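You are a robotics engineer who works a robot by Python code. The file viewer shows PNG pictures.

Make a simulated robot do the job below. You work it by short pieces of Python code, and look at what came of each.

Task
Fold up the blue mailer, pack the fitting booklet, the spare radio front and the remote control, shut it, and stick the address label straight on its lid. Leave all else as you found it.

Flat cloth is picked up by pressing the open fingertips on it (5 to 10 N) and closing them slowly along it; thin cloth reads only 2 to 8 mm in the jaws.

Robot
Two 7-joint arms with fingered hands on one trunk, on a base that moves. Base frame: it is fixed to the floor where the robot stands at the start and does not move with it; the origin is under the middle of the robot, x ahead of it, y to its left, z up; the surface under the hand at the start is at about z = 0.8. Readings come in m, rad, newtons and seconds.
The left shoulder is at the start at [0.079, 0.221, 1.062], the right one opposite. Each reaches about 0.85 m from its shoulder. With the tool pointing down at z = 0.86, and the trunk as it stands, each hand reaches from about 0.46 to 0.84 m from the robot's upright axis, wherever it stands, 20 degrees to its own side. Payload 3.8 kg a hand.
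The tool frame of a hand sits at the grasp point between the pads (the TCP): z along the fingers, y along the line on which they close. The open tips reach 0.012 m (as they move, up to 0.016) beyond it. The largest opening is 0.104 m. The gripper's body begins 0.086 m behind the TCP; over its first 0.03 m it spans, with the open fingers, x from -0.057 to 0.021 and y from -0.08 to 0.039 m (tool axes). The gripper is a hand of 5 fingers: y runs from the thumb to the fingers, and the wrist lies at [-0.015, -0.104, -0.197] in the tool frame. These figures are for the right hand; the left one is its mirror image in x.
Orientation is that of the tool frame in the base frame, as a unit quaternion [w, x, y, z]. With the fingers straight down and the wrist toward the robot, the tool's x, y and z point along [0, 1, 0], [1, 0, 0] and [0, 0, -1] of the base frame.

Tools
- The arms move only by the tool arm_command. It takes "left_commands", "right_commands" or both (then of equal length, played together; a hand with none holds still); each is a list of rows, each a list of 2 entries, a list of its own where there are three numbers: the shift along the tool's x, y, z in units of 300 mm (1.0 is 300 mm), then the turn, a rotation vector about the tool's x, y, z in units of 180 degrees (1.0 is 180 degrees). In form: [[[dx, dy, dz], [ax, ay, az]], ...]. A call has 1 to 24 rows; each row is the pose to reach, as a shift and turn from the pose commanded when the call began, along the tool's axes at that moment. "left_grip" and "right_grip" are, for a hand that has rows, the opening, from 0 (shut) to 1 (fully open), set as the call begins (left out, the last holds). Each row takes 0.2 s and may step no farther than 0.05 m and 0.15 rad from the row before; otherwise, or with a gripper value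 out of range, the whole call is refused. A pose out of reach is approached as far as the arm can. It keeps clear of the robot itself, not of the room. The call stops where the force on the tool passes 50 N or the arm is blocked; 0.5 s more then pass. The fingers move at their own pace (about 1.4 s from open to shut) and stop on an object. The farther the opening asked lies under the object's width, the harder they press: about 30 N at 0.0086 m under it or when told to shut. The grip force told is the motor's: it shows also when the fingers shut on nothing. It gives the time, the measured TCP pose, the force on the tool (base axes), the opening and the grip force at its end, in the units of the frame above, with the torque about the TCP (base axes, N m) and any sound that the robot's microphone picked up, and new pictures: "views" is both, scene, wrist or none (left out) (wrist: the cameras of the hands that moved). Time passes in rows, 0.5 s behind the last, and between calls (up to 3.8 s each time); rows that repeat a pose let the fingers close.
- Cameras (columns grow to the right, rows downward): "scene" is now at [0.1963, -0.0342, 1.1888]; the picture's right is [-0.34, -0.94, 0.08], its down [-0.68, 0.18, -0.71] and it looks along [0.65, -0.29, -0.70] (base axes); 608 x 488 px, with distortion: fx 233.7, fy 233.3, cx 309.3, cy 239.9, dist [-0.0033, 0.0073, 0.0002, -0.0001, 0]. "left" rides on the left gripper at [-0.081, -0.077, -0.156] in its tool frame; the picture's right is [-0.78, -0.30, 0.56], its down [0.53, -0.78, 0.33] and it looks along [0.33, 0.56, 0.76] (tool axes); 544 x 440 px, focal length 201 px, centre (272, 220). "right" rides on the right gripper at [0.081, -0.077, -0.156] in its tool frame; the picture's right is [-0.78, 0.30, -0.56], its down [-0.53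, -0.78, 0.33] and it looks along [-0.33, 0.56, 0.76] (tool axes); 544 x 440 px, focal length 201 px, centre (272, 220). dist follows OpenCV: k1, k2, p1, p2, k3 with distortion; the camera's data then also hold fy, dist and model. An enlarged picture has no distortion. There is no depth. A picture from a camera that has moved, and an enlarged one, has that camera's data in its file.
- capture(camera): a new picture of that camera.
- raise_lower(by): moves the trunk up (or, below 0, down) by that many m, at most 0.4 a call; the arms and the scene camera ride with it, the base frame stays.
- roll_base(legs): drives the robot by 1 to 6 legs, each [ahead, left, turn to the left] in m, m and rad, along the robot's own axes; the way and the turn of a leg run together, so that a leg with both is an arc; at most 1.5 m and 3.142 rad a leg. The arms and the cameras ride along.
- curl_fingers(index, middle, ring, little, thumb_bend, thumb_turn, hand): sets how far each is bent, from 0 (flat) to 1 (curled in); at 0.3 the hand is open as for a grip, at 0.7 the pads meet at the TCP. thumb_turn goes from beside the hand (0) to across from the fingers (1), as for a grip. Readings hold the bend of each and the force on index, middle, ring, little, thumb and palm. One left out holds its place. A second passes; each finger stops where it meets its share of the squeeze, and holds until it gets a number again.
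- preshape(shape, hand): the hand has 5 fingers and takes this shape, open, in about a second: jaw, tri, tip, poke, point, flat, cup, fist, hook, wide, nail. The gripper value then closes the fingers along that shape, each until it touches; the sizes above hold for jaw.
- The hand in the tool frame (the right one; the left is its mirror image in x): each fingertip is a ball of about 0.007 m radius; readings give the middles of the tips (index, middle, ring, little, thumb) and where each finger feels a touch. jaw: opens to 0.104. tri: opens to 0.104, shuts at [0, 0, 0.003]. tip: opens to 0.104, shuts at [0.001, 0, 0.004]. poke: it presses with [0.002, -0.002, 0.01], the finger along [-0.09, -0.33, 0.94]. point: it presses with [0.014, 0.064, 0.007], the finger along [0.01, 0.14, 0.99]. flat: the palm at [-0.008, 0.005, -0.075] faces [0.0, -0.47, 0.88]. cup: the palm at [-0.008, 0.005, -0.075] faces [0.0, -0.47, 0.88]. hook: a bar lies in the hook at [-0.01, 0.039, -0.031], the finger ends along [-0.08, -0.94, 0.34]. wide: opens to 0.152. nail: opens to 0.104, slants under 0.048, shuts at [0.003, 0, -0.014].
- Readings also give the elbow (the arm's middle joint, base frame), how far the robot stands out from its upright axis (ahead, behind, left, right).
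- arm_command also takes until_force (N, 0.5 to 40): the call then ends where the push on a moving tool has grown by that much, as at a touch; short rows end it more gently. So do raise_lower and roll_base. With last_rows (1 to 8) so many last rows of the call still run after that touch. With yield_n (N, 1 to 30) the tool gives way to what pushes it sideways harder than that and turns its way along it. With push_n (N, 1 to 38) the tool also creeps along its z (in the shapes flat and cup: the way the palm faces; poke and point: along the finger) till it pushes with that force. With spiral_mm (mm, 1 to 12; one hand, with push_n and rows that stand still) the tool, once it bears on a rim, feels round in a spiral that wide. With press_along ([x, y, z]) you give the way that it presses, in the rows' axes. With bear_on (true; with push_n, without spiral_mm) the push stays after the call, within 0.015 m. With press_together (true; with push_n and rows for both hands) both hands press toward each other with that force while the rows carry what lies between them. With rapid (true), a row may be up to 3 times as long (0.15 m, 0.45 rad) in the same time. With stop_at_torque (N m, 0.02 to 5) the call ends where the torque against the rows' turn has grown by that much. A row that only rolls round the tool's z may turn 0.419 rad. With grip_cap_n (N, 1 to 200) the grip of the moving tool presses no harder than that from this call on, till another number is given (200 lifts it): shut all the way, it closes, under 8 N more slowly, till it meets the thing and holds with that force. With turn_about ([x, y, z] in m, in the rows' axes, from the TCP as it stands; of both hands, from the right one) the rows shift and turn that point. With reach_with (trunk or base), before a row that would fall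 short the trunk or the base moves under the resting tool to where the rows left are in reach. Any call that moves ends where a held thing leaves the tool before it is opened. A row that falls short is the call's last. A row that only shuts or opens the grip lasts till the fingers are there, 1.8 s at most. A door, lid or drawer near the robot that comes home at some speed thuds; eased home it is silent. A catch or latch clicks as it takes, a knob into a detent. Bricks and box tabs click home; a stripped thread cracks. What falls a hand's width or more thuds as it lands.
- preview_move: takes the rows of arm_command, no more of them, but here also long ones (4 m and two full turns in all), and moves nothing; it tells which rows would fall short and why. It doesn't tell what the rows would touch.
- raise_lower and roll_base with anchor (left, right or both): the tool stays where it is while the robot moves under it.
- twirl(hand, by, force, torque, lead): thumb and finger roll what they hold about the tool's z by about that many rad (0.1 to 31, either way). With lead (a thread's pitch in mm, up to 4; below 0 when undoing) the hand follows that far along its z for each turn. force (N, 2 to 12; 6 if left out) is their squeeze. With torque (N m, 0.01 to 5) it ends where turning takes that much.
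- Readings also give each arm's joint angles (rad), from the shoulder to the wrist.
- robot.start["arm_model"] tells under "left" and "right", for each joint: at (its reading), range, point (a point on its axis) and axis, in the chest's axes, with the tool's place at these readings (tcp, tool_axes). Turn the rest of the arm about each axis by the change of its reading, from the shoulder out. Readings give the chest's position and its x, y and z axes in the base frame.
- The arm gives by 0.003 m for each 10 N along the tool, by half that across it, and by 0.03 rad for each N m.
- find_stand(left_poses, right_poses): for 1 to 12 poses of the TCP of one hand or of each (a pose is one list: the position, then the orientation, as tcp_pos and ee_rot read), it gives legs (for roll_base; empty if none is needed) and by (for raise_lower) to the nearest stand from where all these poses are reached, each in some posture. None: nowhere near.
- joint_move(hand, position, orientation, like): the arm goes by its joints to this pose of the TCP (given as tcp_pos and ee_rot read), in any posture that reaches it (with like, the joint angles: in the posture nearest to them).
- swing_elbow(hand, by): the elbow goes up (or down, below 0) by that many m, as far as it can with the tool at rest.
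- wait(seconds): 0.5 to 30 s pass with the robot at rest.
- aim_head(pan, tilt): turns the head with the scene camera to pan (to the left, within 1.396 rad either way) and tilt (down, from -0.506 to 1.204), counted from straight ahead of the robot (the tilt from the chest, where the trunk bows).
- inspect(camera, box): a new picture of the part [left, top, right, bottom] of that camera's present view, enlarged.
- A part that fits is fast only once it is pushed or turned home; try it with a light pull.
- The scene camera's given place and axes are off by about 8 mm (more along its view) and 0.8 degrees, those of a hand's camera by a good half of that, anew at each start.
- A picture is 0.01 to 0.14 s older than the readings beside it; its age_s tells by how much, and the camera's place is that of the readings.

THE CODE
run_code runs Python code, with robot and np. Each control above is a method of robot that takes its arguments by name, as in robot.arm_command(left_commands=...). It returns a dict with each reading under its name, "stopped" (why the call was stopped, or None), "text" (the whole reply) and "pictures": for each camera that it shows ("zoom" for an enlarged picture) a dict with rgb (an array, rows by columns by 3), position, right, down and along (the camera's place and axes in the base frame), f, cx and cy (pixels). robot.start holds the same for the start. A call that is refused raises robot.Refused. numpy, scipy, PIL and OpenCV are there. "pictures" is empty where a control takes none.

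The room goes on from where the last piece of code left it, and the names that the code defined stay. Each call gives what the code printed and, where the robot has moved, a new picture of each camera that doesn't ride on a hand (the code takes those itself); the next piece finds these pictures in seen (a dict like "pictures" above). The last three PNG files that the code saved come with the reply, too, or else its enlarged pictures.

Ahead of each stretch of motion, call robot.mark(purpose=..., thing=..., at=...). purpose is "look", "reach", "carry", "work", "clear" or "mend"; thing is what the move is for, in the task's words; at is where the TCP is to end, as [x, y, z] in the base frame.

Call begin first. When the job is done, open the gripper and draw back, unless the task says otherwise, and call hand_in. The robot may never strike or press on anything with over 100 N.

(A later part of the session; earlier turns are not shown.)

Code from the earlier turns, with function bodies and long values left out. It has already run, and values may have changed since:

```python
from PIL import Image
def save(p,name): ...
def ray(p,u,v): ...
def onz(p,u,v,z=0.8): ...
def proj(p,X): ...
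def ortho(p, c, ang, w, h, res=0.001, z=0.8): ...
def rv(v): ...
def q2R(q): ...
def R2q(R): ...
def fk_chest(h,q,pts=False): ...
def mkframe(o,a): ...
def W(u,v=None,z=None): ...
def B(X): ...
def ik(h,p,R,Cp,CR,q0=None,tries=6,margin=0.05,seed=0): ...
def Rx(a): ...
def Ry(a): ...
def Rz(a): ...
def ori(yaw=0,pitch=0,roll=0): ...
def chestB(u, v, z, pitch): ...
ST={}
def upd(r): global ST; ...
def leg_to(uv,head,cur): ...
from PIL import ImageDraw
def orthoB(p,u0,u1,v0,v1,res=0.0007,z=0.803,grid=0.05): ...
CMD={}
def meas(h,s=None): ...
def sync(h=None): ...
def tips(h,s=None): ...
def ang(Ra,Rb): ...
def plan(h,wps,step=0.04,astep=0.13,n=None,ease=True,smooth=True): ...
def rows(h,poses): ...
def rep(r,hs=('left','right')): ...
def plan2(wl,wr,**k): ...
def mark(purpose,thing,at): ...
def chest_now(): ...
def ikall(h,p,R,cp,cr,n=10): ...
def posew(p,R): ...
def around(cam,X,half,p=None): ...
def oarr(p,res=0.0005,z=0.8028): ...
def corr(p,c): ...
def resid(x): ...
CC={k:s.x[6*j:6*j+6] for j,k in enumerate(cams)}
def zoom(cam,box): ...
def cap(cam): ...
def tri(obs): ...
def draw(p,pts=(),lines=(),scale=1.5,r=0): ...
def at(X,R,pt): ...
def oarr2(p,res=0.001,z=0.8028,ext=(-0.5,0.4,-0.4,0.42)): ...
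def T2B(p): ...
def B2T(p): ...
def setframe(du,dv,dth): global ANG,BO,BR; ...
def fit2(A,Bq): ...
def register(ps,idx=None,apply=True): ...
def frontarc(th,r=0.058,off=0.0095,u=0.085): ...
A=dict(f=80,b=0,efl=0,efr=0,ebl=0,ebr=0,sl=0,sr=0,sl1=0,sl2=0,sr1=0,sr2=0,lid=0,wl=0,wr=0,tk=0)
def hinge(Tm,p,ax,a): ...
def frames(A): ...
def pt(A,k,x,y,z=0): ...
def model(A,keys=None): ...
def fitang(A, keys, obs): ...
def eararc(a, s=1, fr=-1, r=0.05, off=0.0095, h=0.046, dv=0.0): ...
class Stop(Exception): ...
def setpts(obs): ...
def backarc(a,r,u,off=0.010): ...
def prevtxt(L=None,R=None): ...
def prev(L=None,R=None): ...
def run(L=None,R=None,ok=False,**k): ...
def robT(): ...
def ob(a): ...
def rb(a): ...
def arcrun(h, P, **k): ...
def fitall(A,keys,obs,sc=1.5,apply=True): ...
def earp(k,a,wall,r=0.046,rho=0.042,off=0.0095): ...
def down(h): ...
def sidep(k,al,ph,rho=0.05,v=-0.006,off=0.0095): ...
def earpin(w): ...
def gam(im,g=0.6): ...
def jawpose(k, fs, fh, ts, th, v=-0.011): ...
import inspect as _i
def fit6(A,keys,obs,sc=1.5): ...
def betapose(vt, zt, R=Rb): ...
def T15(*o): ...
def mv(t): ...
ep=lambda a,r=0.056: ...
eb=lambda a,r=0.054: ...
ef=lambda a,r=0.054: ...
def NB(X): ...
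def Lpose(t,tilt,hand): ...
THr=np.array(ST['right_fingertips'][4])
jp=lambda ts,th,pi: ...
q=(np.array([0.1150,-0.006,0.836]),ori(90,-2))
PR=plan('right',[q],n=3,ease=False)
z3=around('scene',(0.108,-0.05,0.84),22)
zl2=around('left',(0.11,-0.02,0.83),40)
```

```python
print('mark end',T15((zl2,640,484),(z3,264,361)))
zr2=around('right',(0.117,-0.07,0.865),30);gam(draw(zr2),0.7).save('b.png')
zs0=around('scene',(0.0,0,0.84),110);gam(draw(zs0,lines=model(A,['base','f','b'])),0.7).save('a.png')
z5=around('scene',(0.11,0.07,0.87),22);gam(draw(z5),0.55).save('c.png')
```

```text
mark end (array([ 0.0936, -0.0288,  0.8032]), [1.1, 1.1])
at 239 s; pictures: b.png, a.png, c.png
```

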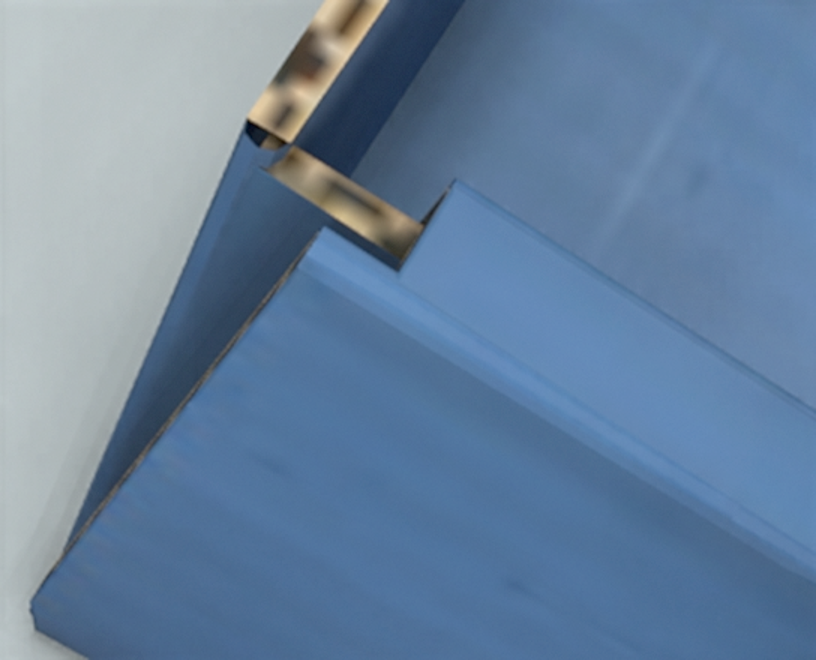

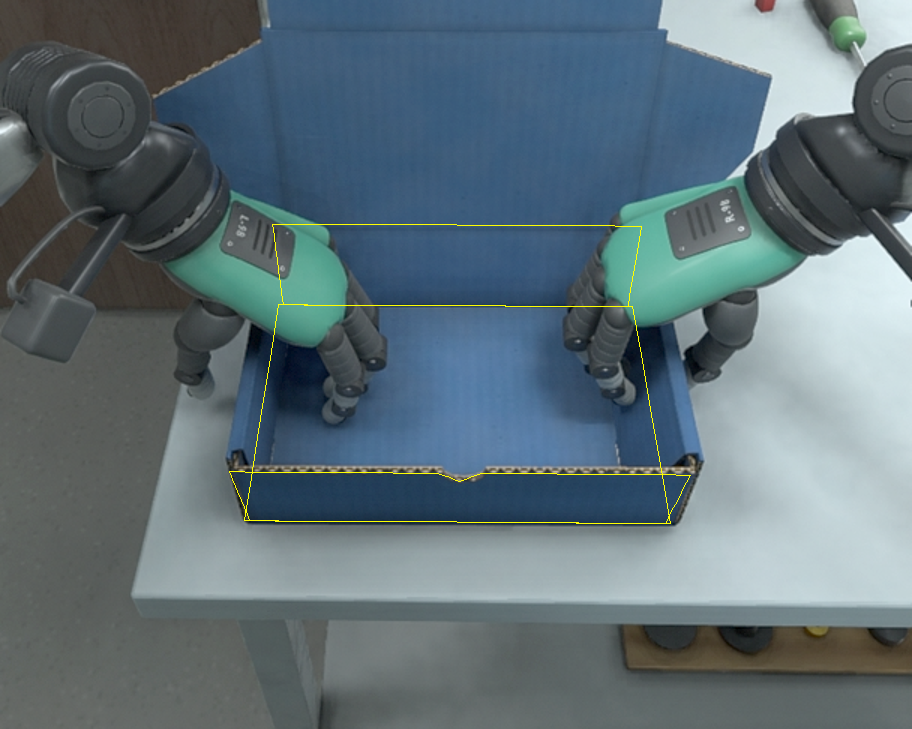

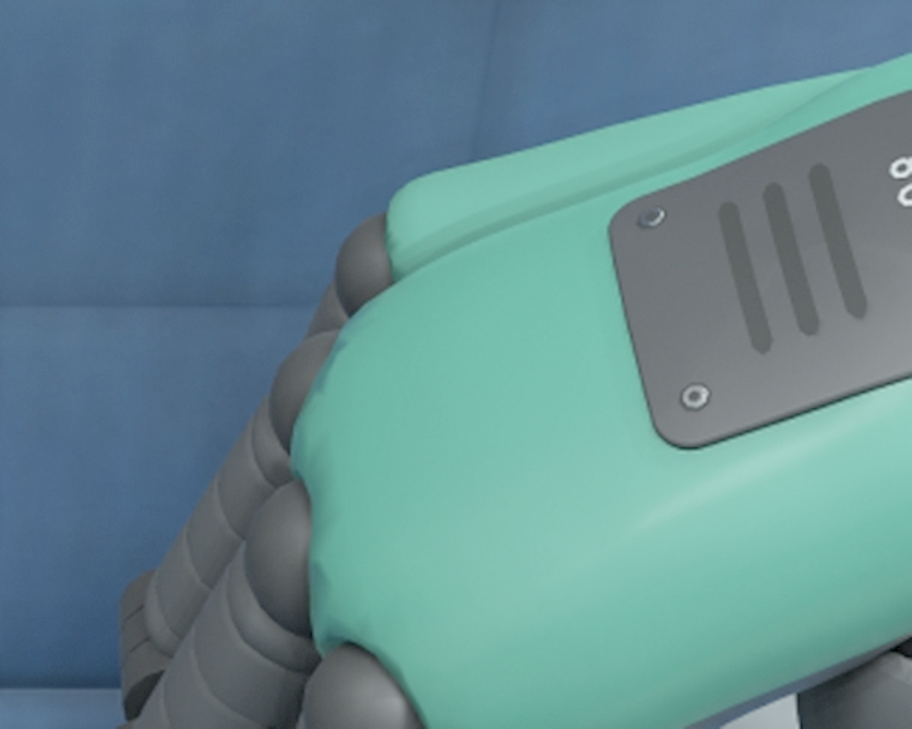

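```python
q=(np.array([0.1160,-0.006,0.8385]),ori(90,0))
r=run(R=[q]*5,rg=0.0,grip_cap_n=26,ok=True);print(tips('right'))
z3=around('scene',(0.108,-0.05,0.84),22);gam(draw(z3),0.55).save('a.png')
zl2=around('left',(0.11,-0.02,0.83),40);gam(draw(zl2),0.5).save('c.png')
```

```text
t 240.3 stopped: None
  left tcp [-0.1105 -0.0072  0.8213] err [ 0.4  0.4 -0.3] 0.006 F [ 0.9 -1.1 19.3] gap 0.0621 gf 0.1 ff [20.0, 0.3, 0.1, 0.0, 0.1, 0.0]
  right tcp [ 0.1167 -0.0067  0.8383] err [ 0.7 -0.7 -0.2] 0.01 F [-3.1  1.  -2.8] gap 0.0082 gf 26.1 ff [16.9, 5.9, 0.1, 0.7, 19.8, 0.0]
  > left_touch: [[-0.0102, 0.0417, 0.0115], -, -, -, -]
  > right_touch: [[0.0105, 0.0064, 0.0043], [-0.0095, 0.0064, 0.0025], -, [-0.0426, 0.006, -0.0134], [0.0018, -0.0045, 0.0009]]
  > right joints allow a turn about the tool's z of: [2.793, -2.443]
[[ 0.1061 -0.0165  0.8344]
 [ 0.1049  0.004   0.8358]
 [ 0.1045  0.0199  0.839 ]
 [ 0.1055  0.0366  0.8517]
 [ 0.1244 -0.0091  0.8376]]
at 240 s; pictures: scene, a.png, c.png
```

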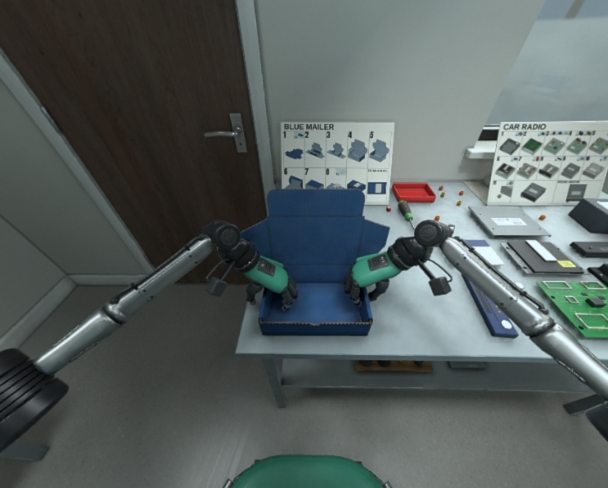

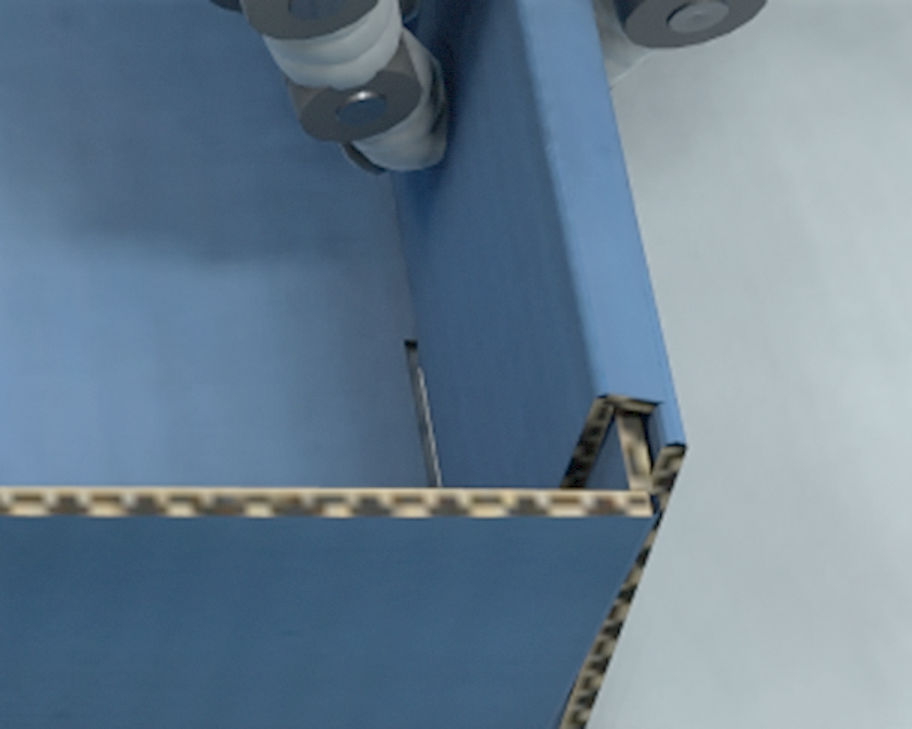

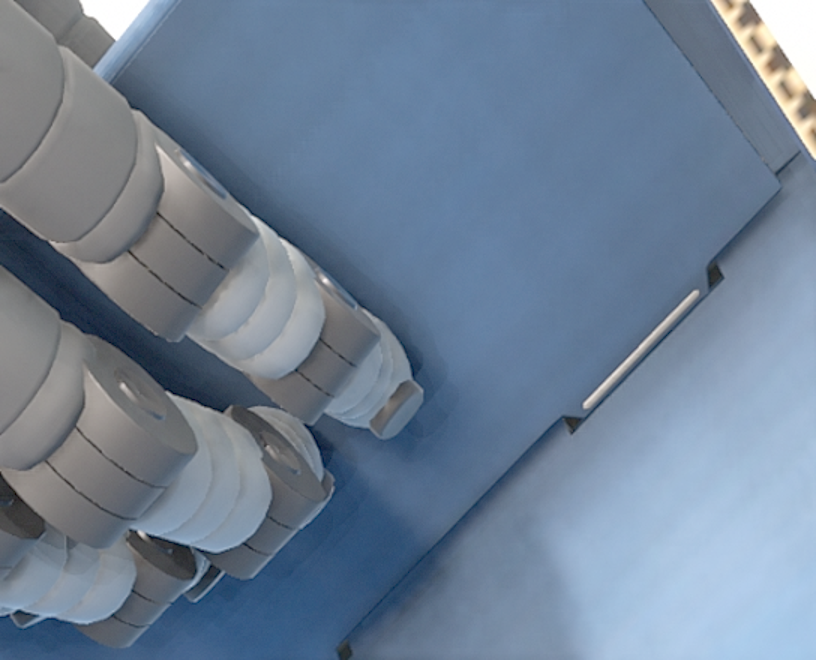

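```python
q=(np.array([0.1162,-0.006,0.8315]),ori(90,-3))
r=run(R=plan('right',[q],n=3,ease=False),hold=3,rg=0.0,grip_cap_n=3,ok=True);print(tips('right'))
z3=around('scene',(0.108,-0.05,0.84),22);gam(draw(z3),0.55).save('a.png')
zl2=around('left',(0.11,-0.02,0.83),40);gam(draw(zl2),0.5).save('c.png')
```

```text
t 242.0 stopped: None
  left tcp [-0.1101 -0.0073  0.821 ] err [ 0.8  0.3 -0.6] 0.008 F [ 1.5  0.4 20.3] gap 0.062 gf 0.1 ff [17.7, 2.2, 0.1, 0.0, 0.0, 0.1]
  right tcp [ 0.1158 -0.0066  0.8341] err [-0.4 -0.6  2.6] 0.005 F [-3.3 -0.2  3.3] gap 0.0091 gf 3.3 ff [3.2, 1.0, 0.0, 0.0, 1.6, 0.1]
  > left_touch: [[-0.0091, 0.041, 0.0107], [0.0071, 0.0379, 0.0119], -, -, -]
  > right_touch: [[0.0059, 0.0041, 0.0048], [-0.0104, 0.0037, 0.0044], -, -, [0.0, -0.0049, 0.0023]]
  > right joints allow a turn about the tool's z of: [2.793, -2.443]
[[ 0.1078 -0.0126  0.8299]
 [ 0.1064  0.005   0.8308]
 [ 0.1018  0.0215  0.8336]
 [ 0.1033  0.0366  0.8462]
 [ 0.128  -0.0061  0.8324]]
at 242 s; pictures: scene, a.png, c.png
```

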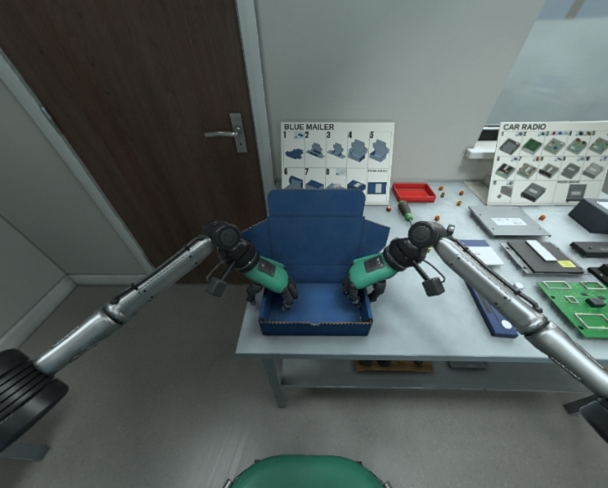

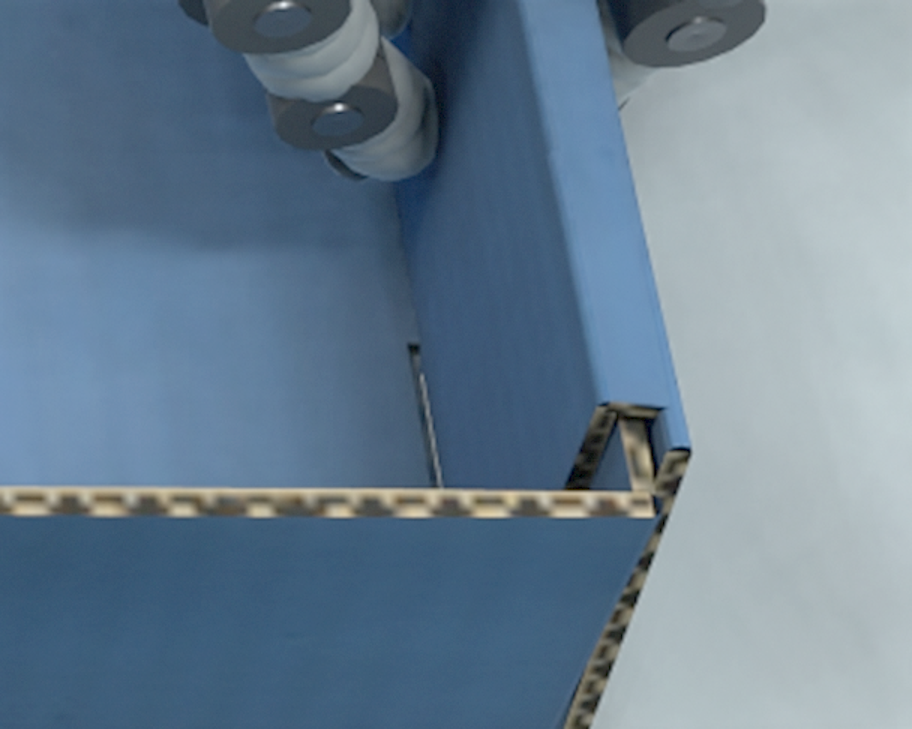

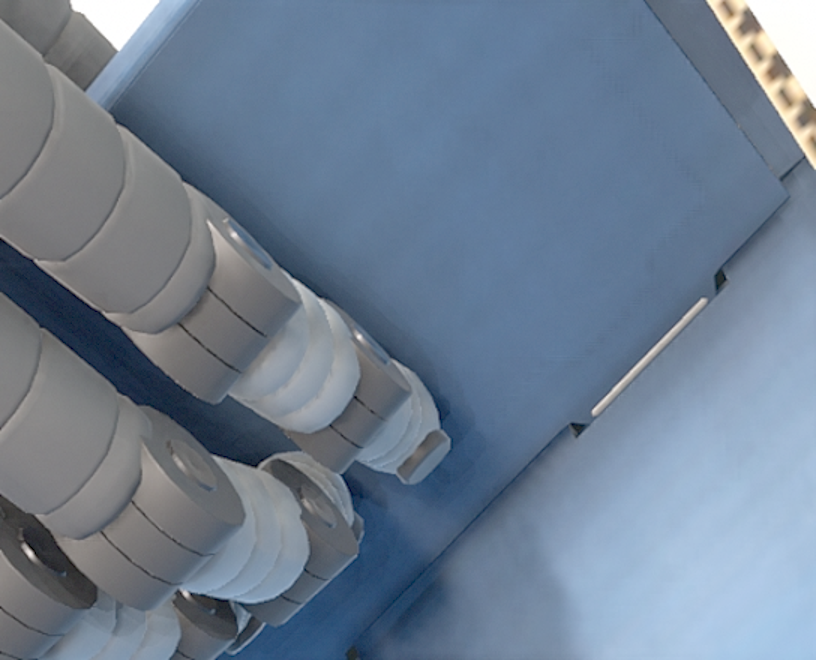

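```python
mark('clear','right side wall of the mailer',q[0])
r=run(R=[q]*4,rg=0.22,ok=True);print(tips('right'))
z3=around('scene',(0.108,-0.05,0.84),22);gam(draw(z3),0.55).save('a.png')
zl2=around('left',(0.11,-0.02,0.83),40);gam(draw(zl2),0.5).save('c.png')
```

```text
t 244.6 stopped: None
  left tcp [-0.1102 -0.0071  0.8218] err [0.7 0.5 0.2] 0.008 F [-0.   0.6 21.3] gap 0.062 gf 0.0 ff [19.4, 1.1, 0.1, 0.0, 0.0, 0.0]
  right tcp [ 0.1158 -0.0069  0.8344] err [-0.4 -0.9  2.9] 0.007 F [-0.6  0.7 -0.2] gap 0.0228 gf 0.0 ff [0.0, 0.0, 0.0, 0.0, 0.1, 0.0]
  > left_touch: [[-0.0099, 0.0414, 0.0105], [0.0072, 0.038, 0.0121], -, -, -]
  > right joints allow a turn about the tool's z of: [2.793, -2.443]
[[ 0.0968 -0.0127  0.8299]
 [ 0.0982  0.004   0.8298]
 [ 0.0969  0.0212  0.8329]
 [ 0.094   0.0352  0.846 ]
 [ 0.1348 -0.0063  0.8333]]
at 245 s; pictures: scene, a.png, c.png
```

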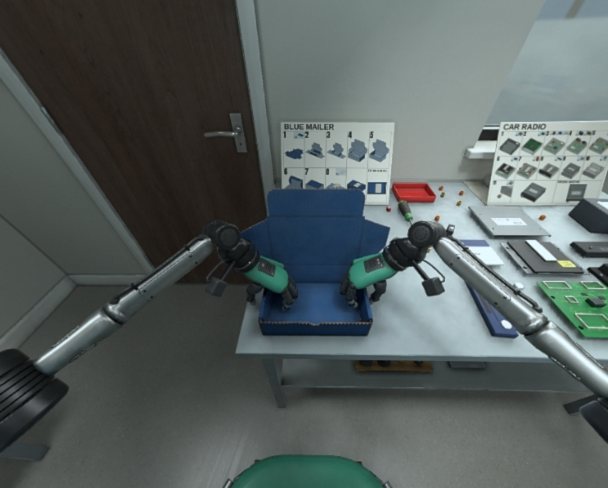

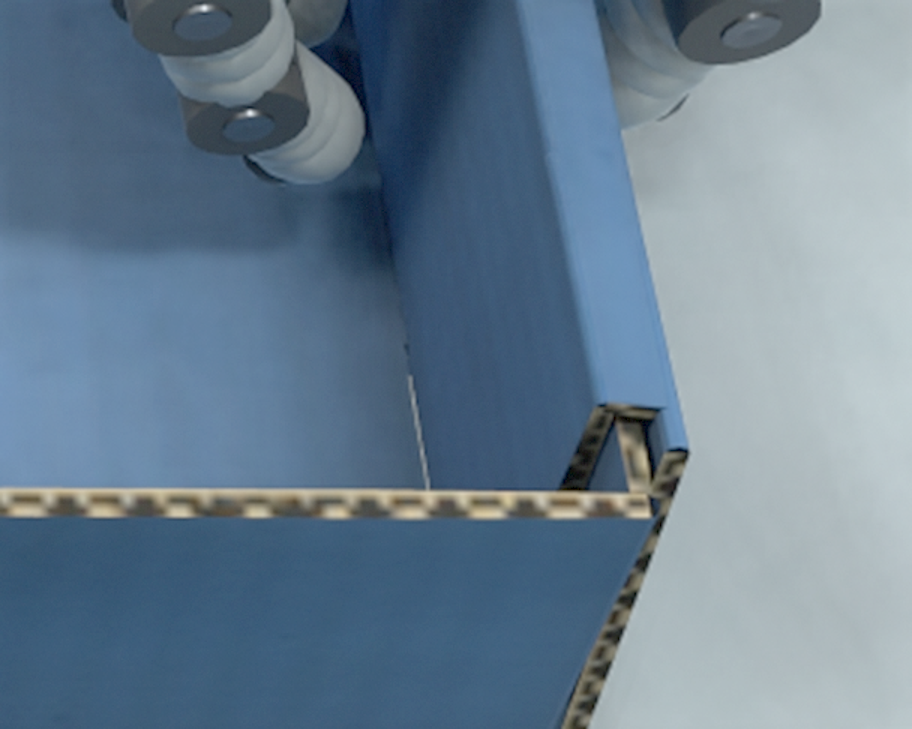

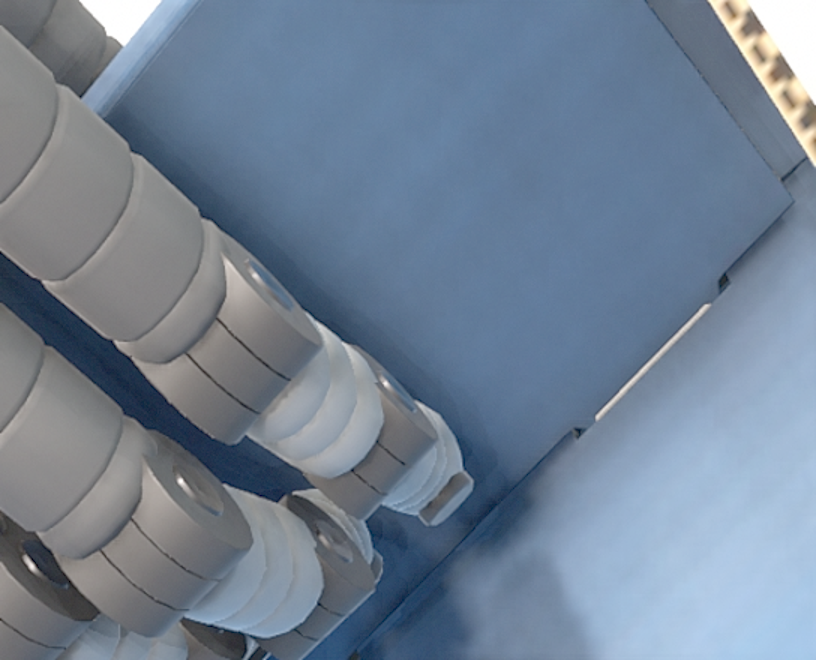

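```python
g=0.5;FT=np.array([0,0.0335,0.004]);Rt=ori(90,4)
p,R=CMD['right']
qt=at((0.1135,-0.006,0.8865),Rt,FT)
mark('work','top of the right side wall',qt[0]-[0,0,0.005])
PR=plan('right',[(np.array([0.1155,-0.006,0.885]),R),(qt[0]+[-0.012,0,0.012],Rt),(qt[0]+[0,0,0.004],Rt),qt],step=0.022)
r=run(R=PR,rg=g,grip_cap_n=30,ok=True);print(tips('right'))
T=tips('right');assert abs(T[:2,0].mean()-0.1135)<0.0025
r=run(R=[qt]*7,push_n=20,press_along=down('right'),ok=True);print(tips('right'))
z3=around('scene',(0.108,-0.05,0.84),22);gam(draw(z3),0.55).save('a.png')
zl2=around('left',(0.11,-0.02,0.83),40);gam(draw(zl2),0.5).save('c.png')
```

```text
t 246.2 stopped: None
  left tcp [-0.1104 -0.0072  0.8217] err [0.5 0.4 0.1] 0.008 F [ 1.   0.1 20.7] gap 0.0619 gf 0.0 ff [20.0, 0.4, 0.1, 0.0, 0.0, 0.0]
  right tcp [ 0.1474 -0.0045  0.8887] err [0.2 1.5 0.5] 0.006 F [-0.1 -0.8 -0.1] gap 0.0514 gf 0.1 ff [0.0, 0.0, 0.0, 0.0, 0.1, 0.1]
  > left_touch: [[-0.0102, 0.0404, 0.0115], [0.0067, 0.0382, 0.0123], -, -, -]
  > right joints allow a turn about the tool's z of: [2.443, -2.269]
[[ 0.1142 -0.0111  0.8873]
 [ 0.1134  0.0061  0.8869]
 [ 0.1137  0.0232  0.8905]
 [ 0.1137  0.037   0.9027]
 [ 0.1811 -0.0041  0.8829]]
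t 248.1 stopped: None
  left tcp [-0.1094 -0.0079  0.8222] err [ 1.5 -0.3  0.6] 0.011 F [ 2.   3.4 19.3] gap 0.0624 gf 0.1 ff [18.7, 0.1, 0.1, 0.0, 0.1, 0.0]
  right tcp [ 0.1465 -0.0047  0.8836] err [-0.7  1.3 -4.6] 0.03 F [ 0.6 -2.1 21.4] gap 0.0514 gf 0.0 ff [0.0, 21.3, 0.0, 0.0, 0.0, 0.1]
  > left_touch: [[-0.01, 0.0403, 0.0104], -, -, -, -]
  > right_touch: [-, [-0.0074, 0.0295, 0.0116], -, -, -]
  > right joints allow a turn about the tool's z of: [2.443, -2.269]
  > heard: click, click
[[ 0.1127 -0.0105  0.883 ]
 [ 0.1139  0.0062  0.8844]
 [ 0.1128  0.0229  0.8867]
 [ 0.1131  0.0366  0.8991]
 [ 0.18   -0.0041  0.8768]]
at 248 s; pictures: scene, a.png, c.png
```

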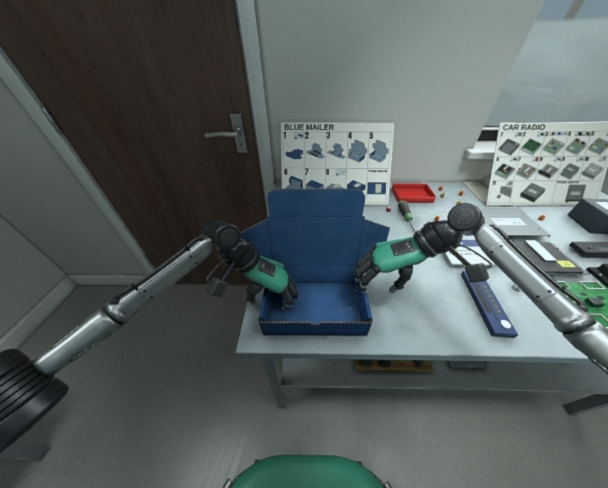

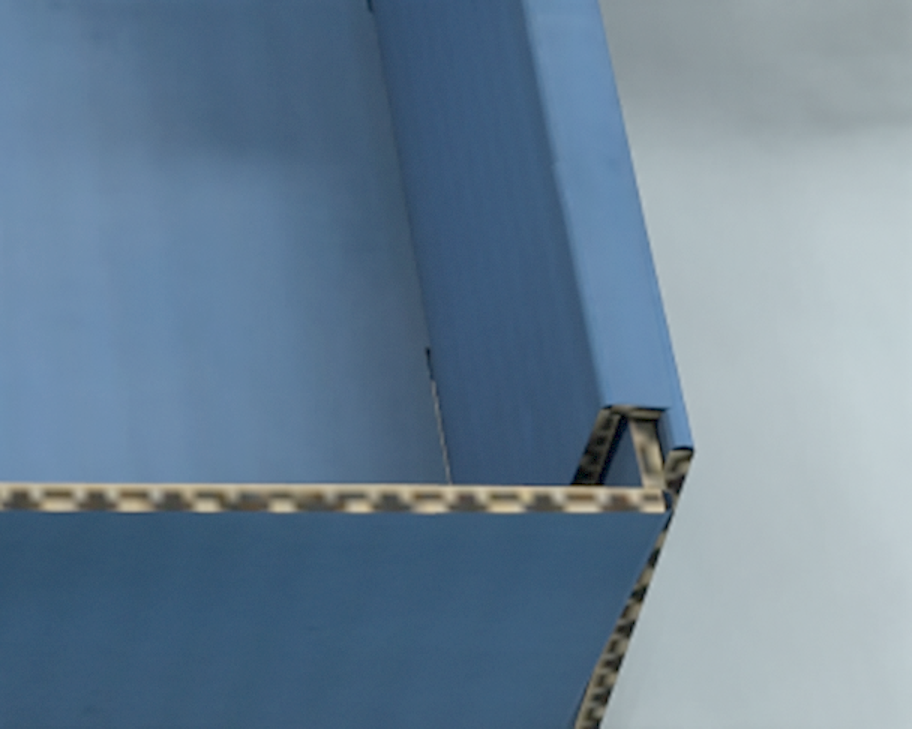

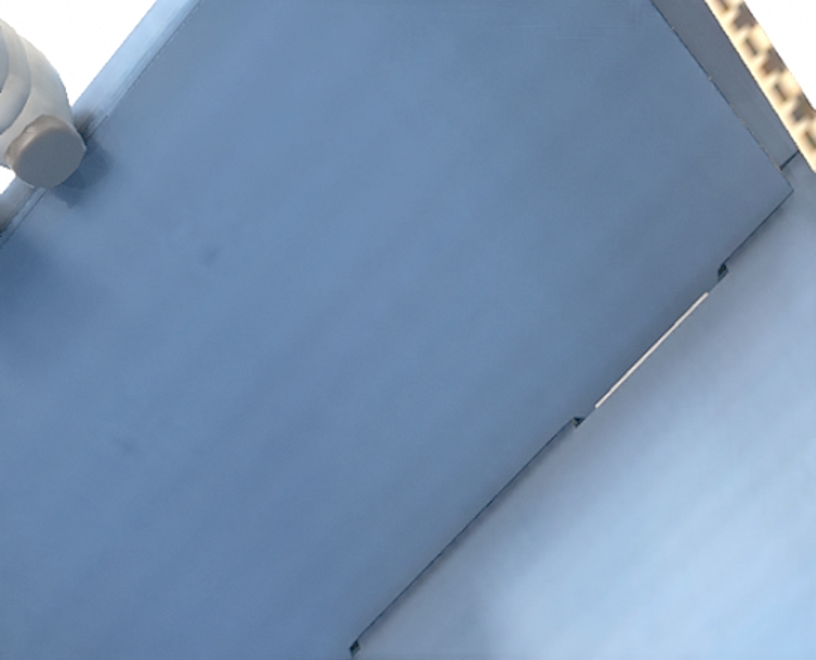

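```python
ps=cap('scene')
Xb=T2B((0.35,0.12,0.82)); Xr=T2B((0.315,-0.055,0.81))
z1=around('scene',Xb,55,ps); draw(z1).save('a.png')
z2=around('scene',Xr,55,ps); draw(z2).save('b.png')
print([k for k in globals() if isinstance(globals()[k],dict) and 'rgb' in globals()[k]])
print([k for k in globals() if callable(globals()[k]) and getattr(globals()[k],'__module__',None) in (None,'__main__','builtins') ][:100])
import os;print(os.getcwd(),len(os.listdir('.')),sorted(os.listdir('.'))[:80])
```

```text
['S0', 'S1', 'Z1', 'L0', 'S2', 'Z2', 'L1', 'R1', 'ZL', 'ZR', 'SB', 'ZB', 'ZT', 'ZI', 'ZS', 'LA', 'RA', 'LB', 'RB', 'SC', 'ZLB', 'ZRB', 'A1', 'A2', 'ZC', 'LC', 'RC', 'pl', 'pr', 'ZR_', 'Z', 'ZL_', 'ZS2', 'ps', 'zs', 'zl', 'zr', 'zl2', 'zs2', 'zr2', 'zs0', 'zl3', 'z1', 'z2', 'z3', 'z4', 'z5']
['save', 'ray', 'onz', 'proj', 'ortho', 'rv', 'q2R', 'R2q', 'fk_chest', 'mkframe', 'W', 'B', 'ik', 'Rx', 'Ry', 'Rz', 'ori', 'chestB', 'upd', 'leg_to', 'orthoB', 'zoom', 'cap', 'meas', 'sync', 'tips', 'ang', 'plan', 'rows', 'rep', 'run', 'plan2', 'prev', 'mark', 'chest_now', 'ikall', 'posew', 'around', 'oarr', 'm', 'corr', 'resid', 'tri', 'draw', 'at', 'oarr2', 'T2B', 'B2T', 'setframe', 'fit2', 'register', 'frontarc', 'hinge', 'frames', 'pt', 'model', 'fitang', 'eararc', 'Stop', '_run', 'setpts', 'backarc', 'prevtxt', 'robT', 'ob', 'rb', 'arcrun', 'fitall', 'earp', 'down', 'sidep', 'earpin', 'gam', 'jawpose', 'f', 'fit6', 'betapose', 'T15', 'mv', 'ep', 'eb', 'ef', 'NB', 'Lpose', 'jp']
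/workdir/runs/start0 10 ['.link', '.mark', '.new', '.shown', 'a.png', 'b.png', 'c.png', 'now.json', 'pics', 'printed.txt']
at 248 s; pictures: a.png, b.png
```

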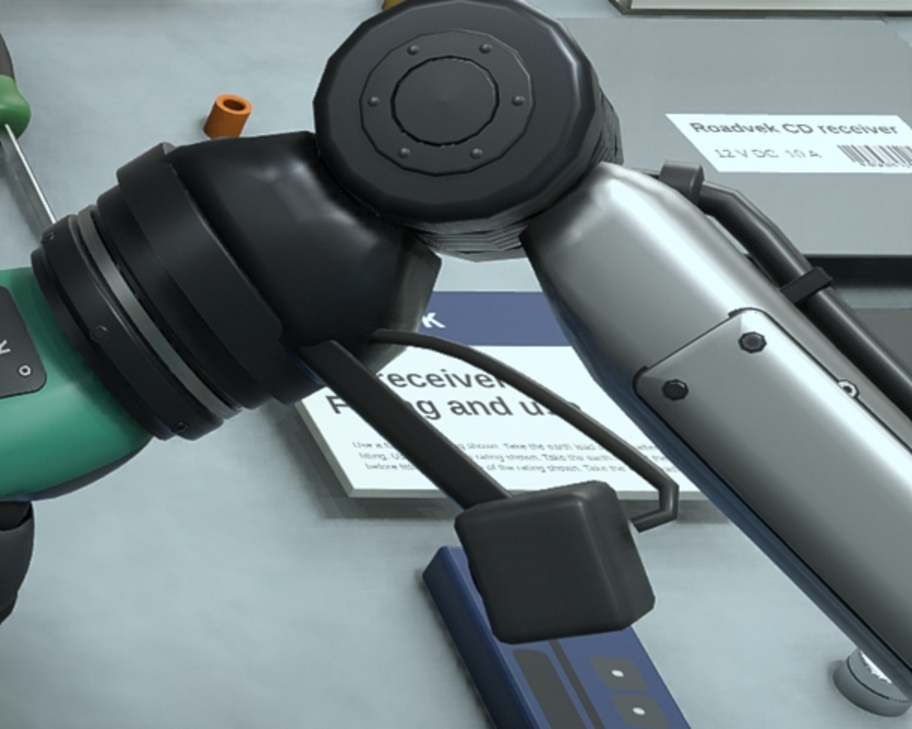

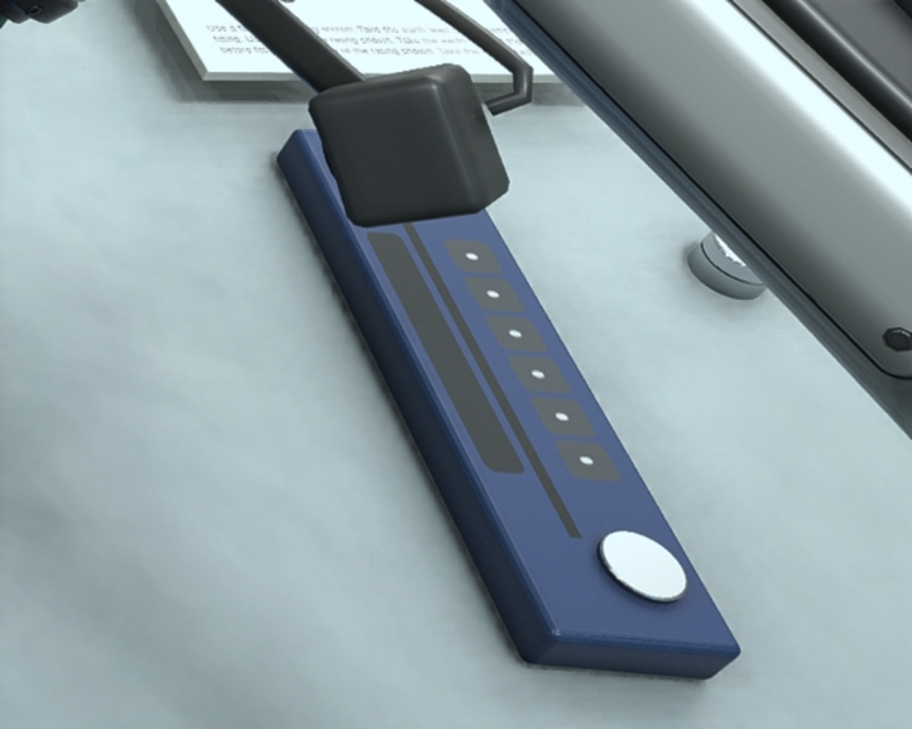

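```python
names=['S0','S1','Z1','S2','Z2','SB','ZB','ZT','ZI','ZS','SC','ZC']
ims=[Image.fromarray(globals()[n]['rgb']).resize((400,321)) for n in names]
sheet=Image.new('RGB',(1600,963))
for i,(n,im) in enumerate(zip(names,ims)):
    ImageDraw.Draw(im).text((5,5),n+' '+str(np.round(B2T(B(globals()[n]['position'])),2)),fill=(255,255,0));sheet.paste(im,((i%4)*400,(i//4)*321))
sheet.save('a.png')
print(len(os.listdir('pics')),sorted(os.listdir('pics'))[:60]);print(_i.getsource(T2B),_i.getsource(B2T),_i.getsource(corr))
```

```text
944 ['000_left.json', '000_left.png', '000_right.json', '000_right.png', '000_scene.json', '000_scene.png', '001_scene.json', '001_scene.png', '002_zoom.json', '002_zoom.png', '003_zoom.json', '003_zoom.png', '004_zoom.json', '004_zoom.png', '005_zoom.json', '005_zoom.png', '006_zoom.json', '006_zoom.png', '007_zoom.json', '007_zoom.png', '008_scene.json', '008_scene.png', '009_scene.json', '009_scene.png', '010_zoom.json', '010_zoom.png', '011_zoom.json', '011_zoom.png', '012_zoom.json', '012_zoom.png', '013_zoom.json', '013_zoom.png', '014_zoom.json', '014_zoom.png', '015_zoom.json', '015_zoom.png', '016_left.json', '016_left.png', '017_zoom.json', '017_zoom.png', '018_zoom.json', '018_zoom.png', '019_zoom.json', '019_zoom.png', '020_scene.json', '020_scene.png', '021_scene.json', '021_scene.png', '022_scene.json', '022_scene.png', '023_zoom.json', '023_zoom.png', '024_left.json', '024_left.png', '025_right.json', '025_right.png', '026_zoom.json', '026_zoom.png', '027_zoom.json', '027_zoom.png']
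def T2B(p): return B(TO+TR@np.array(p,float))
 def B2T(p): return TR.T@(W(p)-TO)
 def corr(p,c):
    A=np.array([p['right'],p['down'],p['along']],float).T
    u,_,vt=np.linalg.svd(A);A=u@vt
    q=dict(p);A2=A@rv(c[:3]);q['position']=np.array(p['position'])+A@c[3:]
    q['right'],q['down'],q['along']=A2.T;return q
at 248 s; pictures: a.png
```

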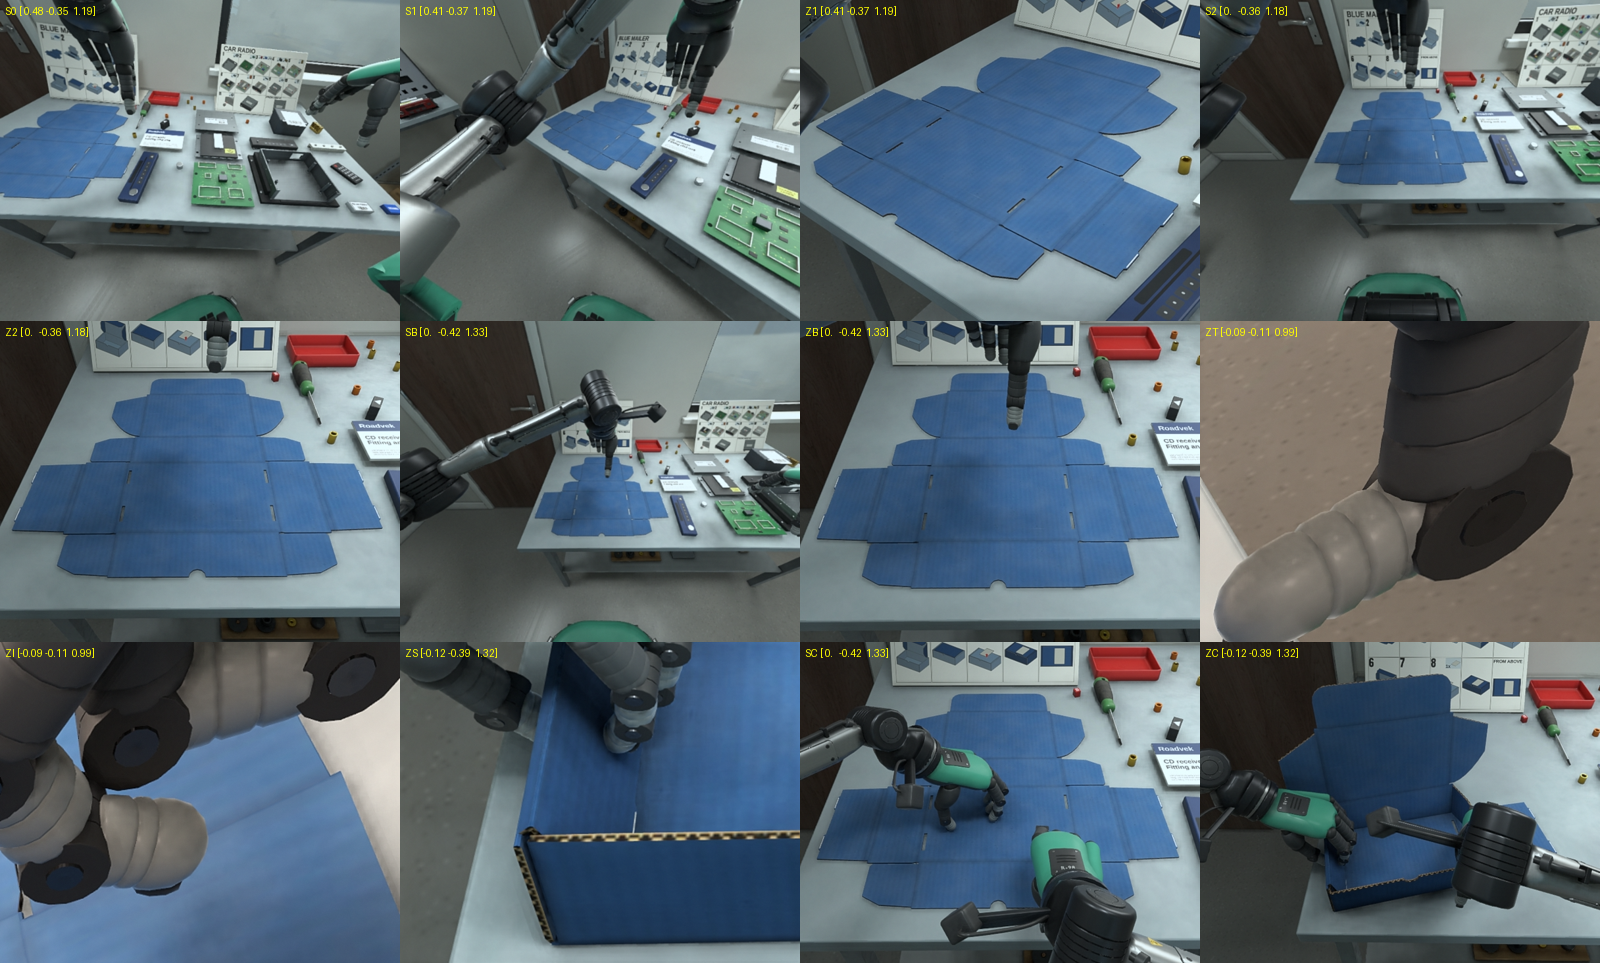

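```python
fs=[f for f in sorted(os.listdir('pics')) if f.endswith('zoom.png')][:16]
sheet=Image.new('RGB',(1800,1444))
for i,f in enumerate(fs):
    im=Image.open('pics/'+f).convert('RGB').resize((450,361));ImageDraw.Draw(im).text((5,5),f,fill=(255,255,0));sheet.paste(im,((i%4)*450,(i//4)*361))
sheet.save('a.png');print(open('pics/002_zoom.json').read())
```

```text
{"position": [0.1963, -0.0342, 1.1888], "right": [-0.3354, -0.9383, 0.0839], "down": [-0.6844, 0.1815, -0.7062], "along": [0.6474, -0.2943, -0.703], "f": 757.5, "cx": 880.2, "cy": 711.3, "age_s": 0.023}
at 248 s; pictures: a.png
```

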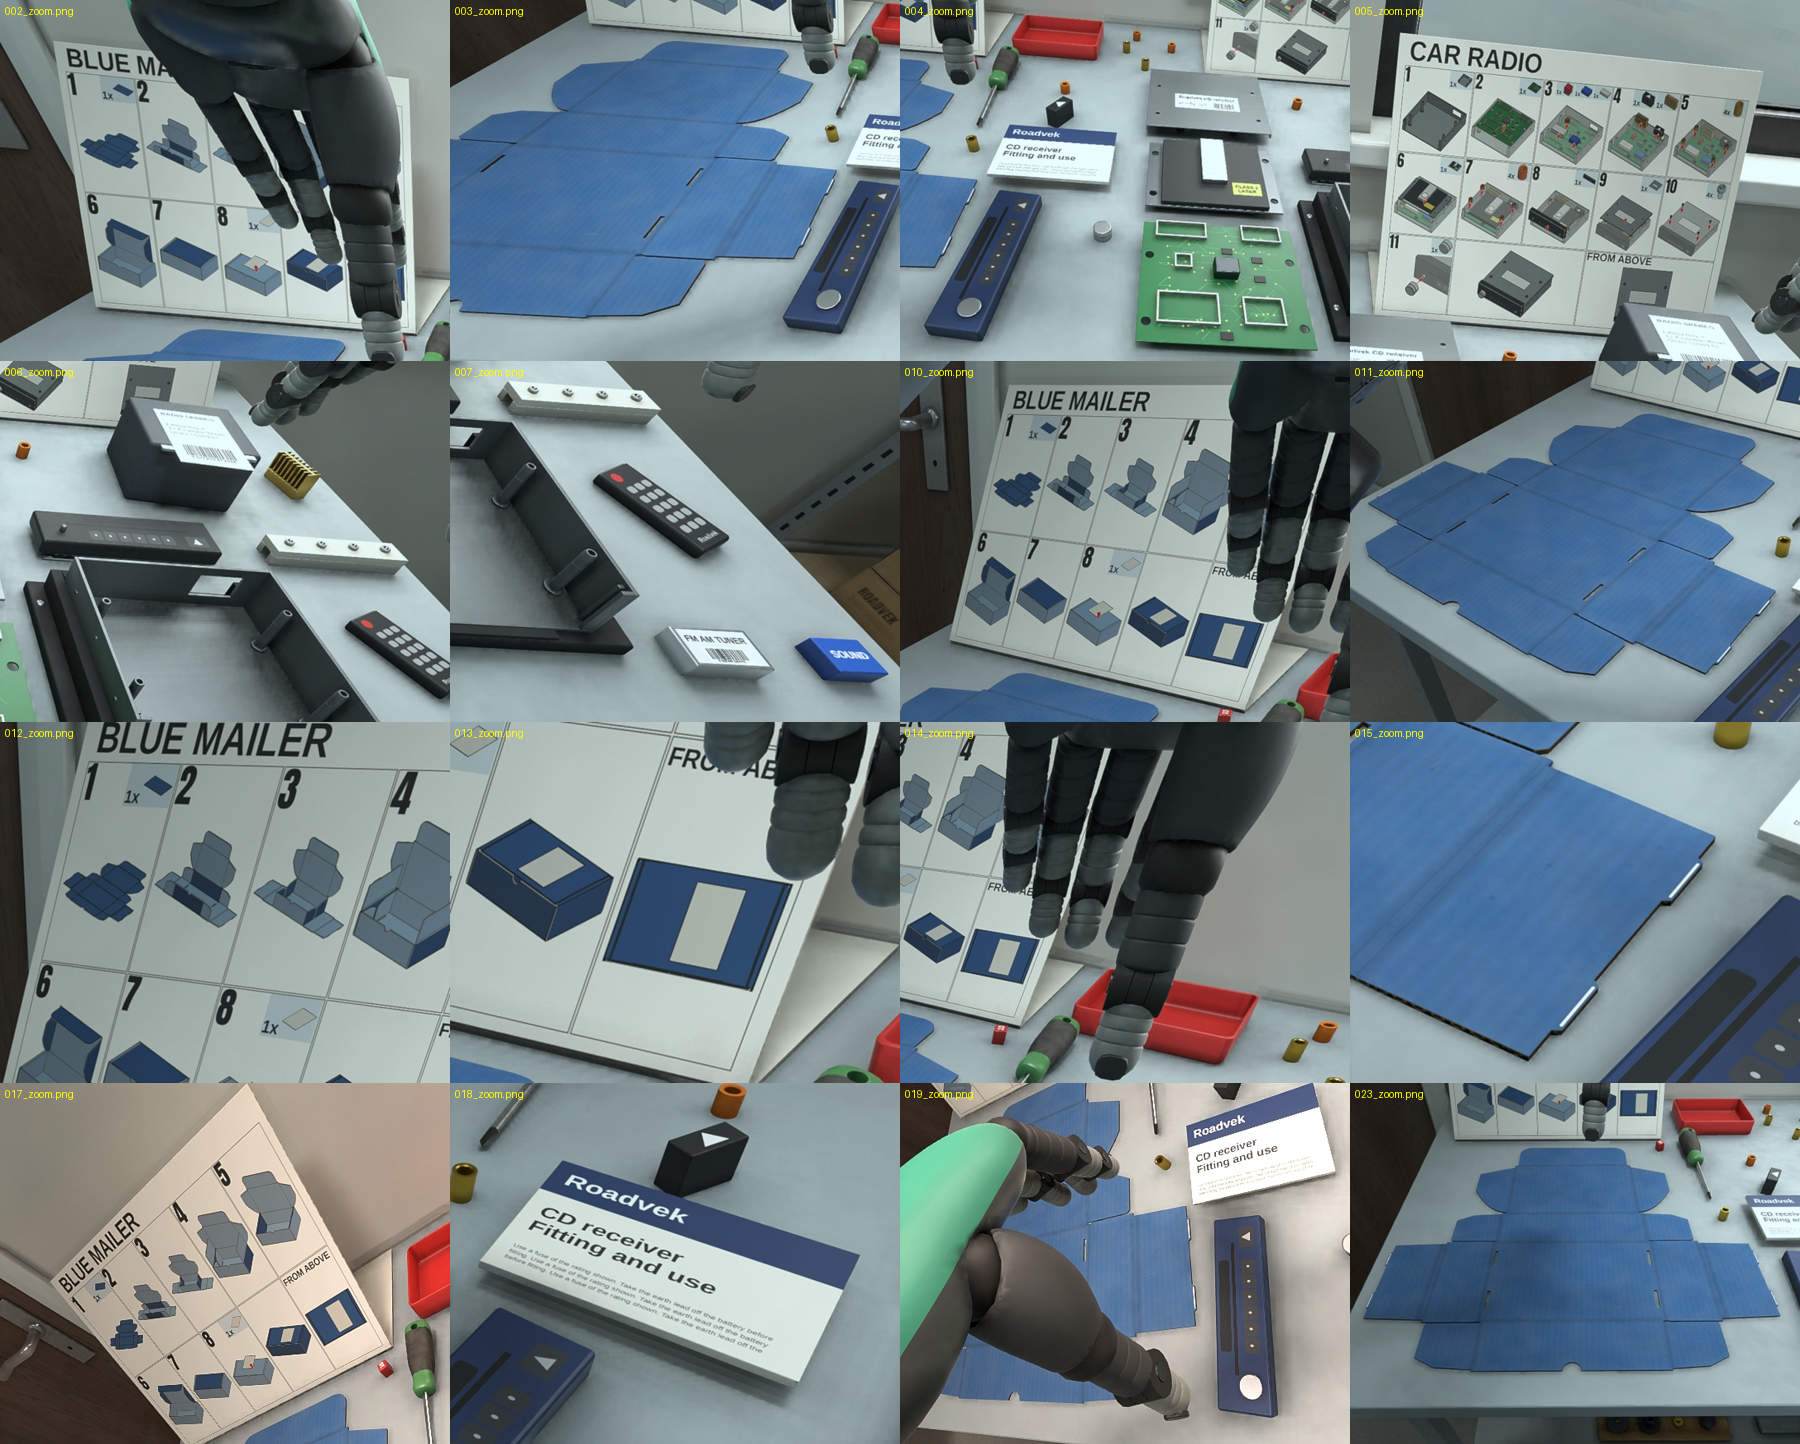

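```python
import json
def loadp(n,cam):
    d=json.load(open('pics/%s.json'%n));d['rgb']=np.array(Image.open('pics/%s.png'%n).convert('RGB'))
    for k in ('position','right','down','along'): d[k]=np.array(d[k])
    return corr(d,CC[cam])
P18=loadp('018_zoom','scene');P19=loadp('019_zoom','left');P04=loadp('004_zoom','scene')
draw(P18).save('a.png');draw(P19).save('b.png');draw(P04).save('c.png')
print(B2T(B(P18['position'])),B2T(B(P19['position'])))
```

```text
[ 0.4131 -0.3676  1.1854] [ 0.4578 -0.1045  1.2167]
at 248 s; pictures: a.png, b.png, c.png
```

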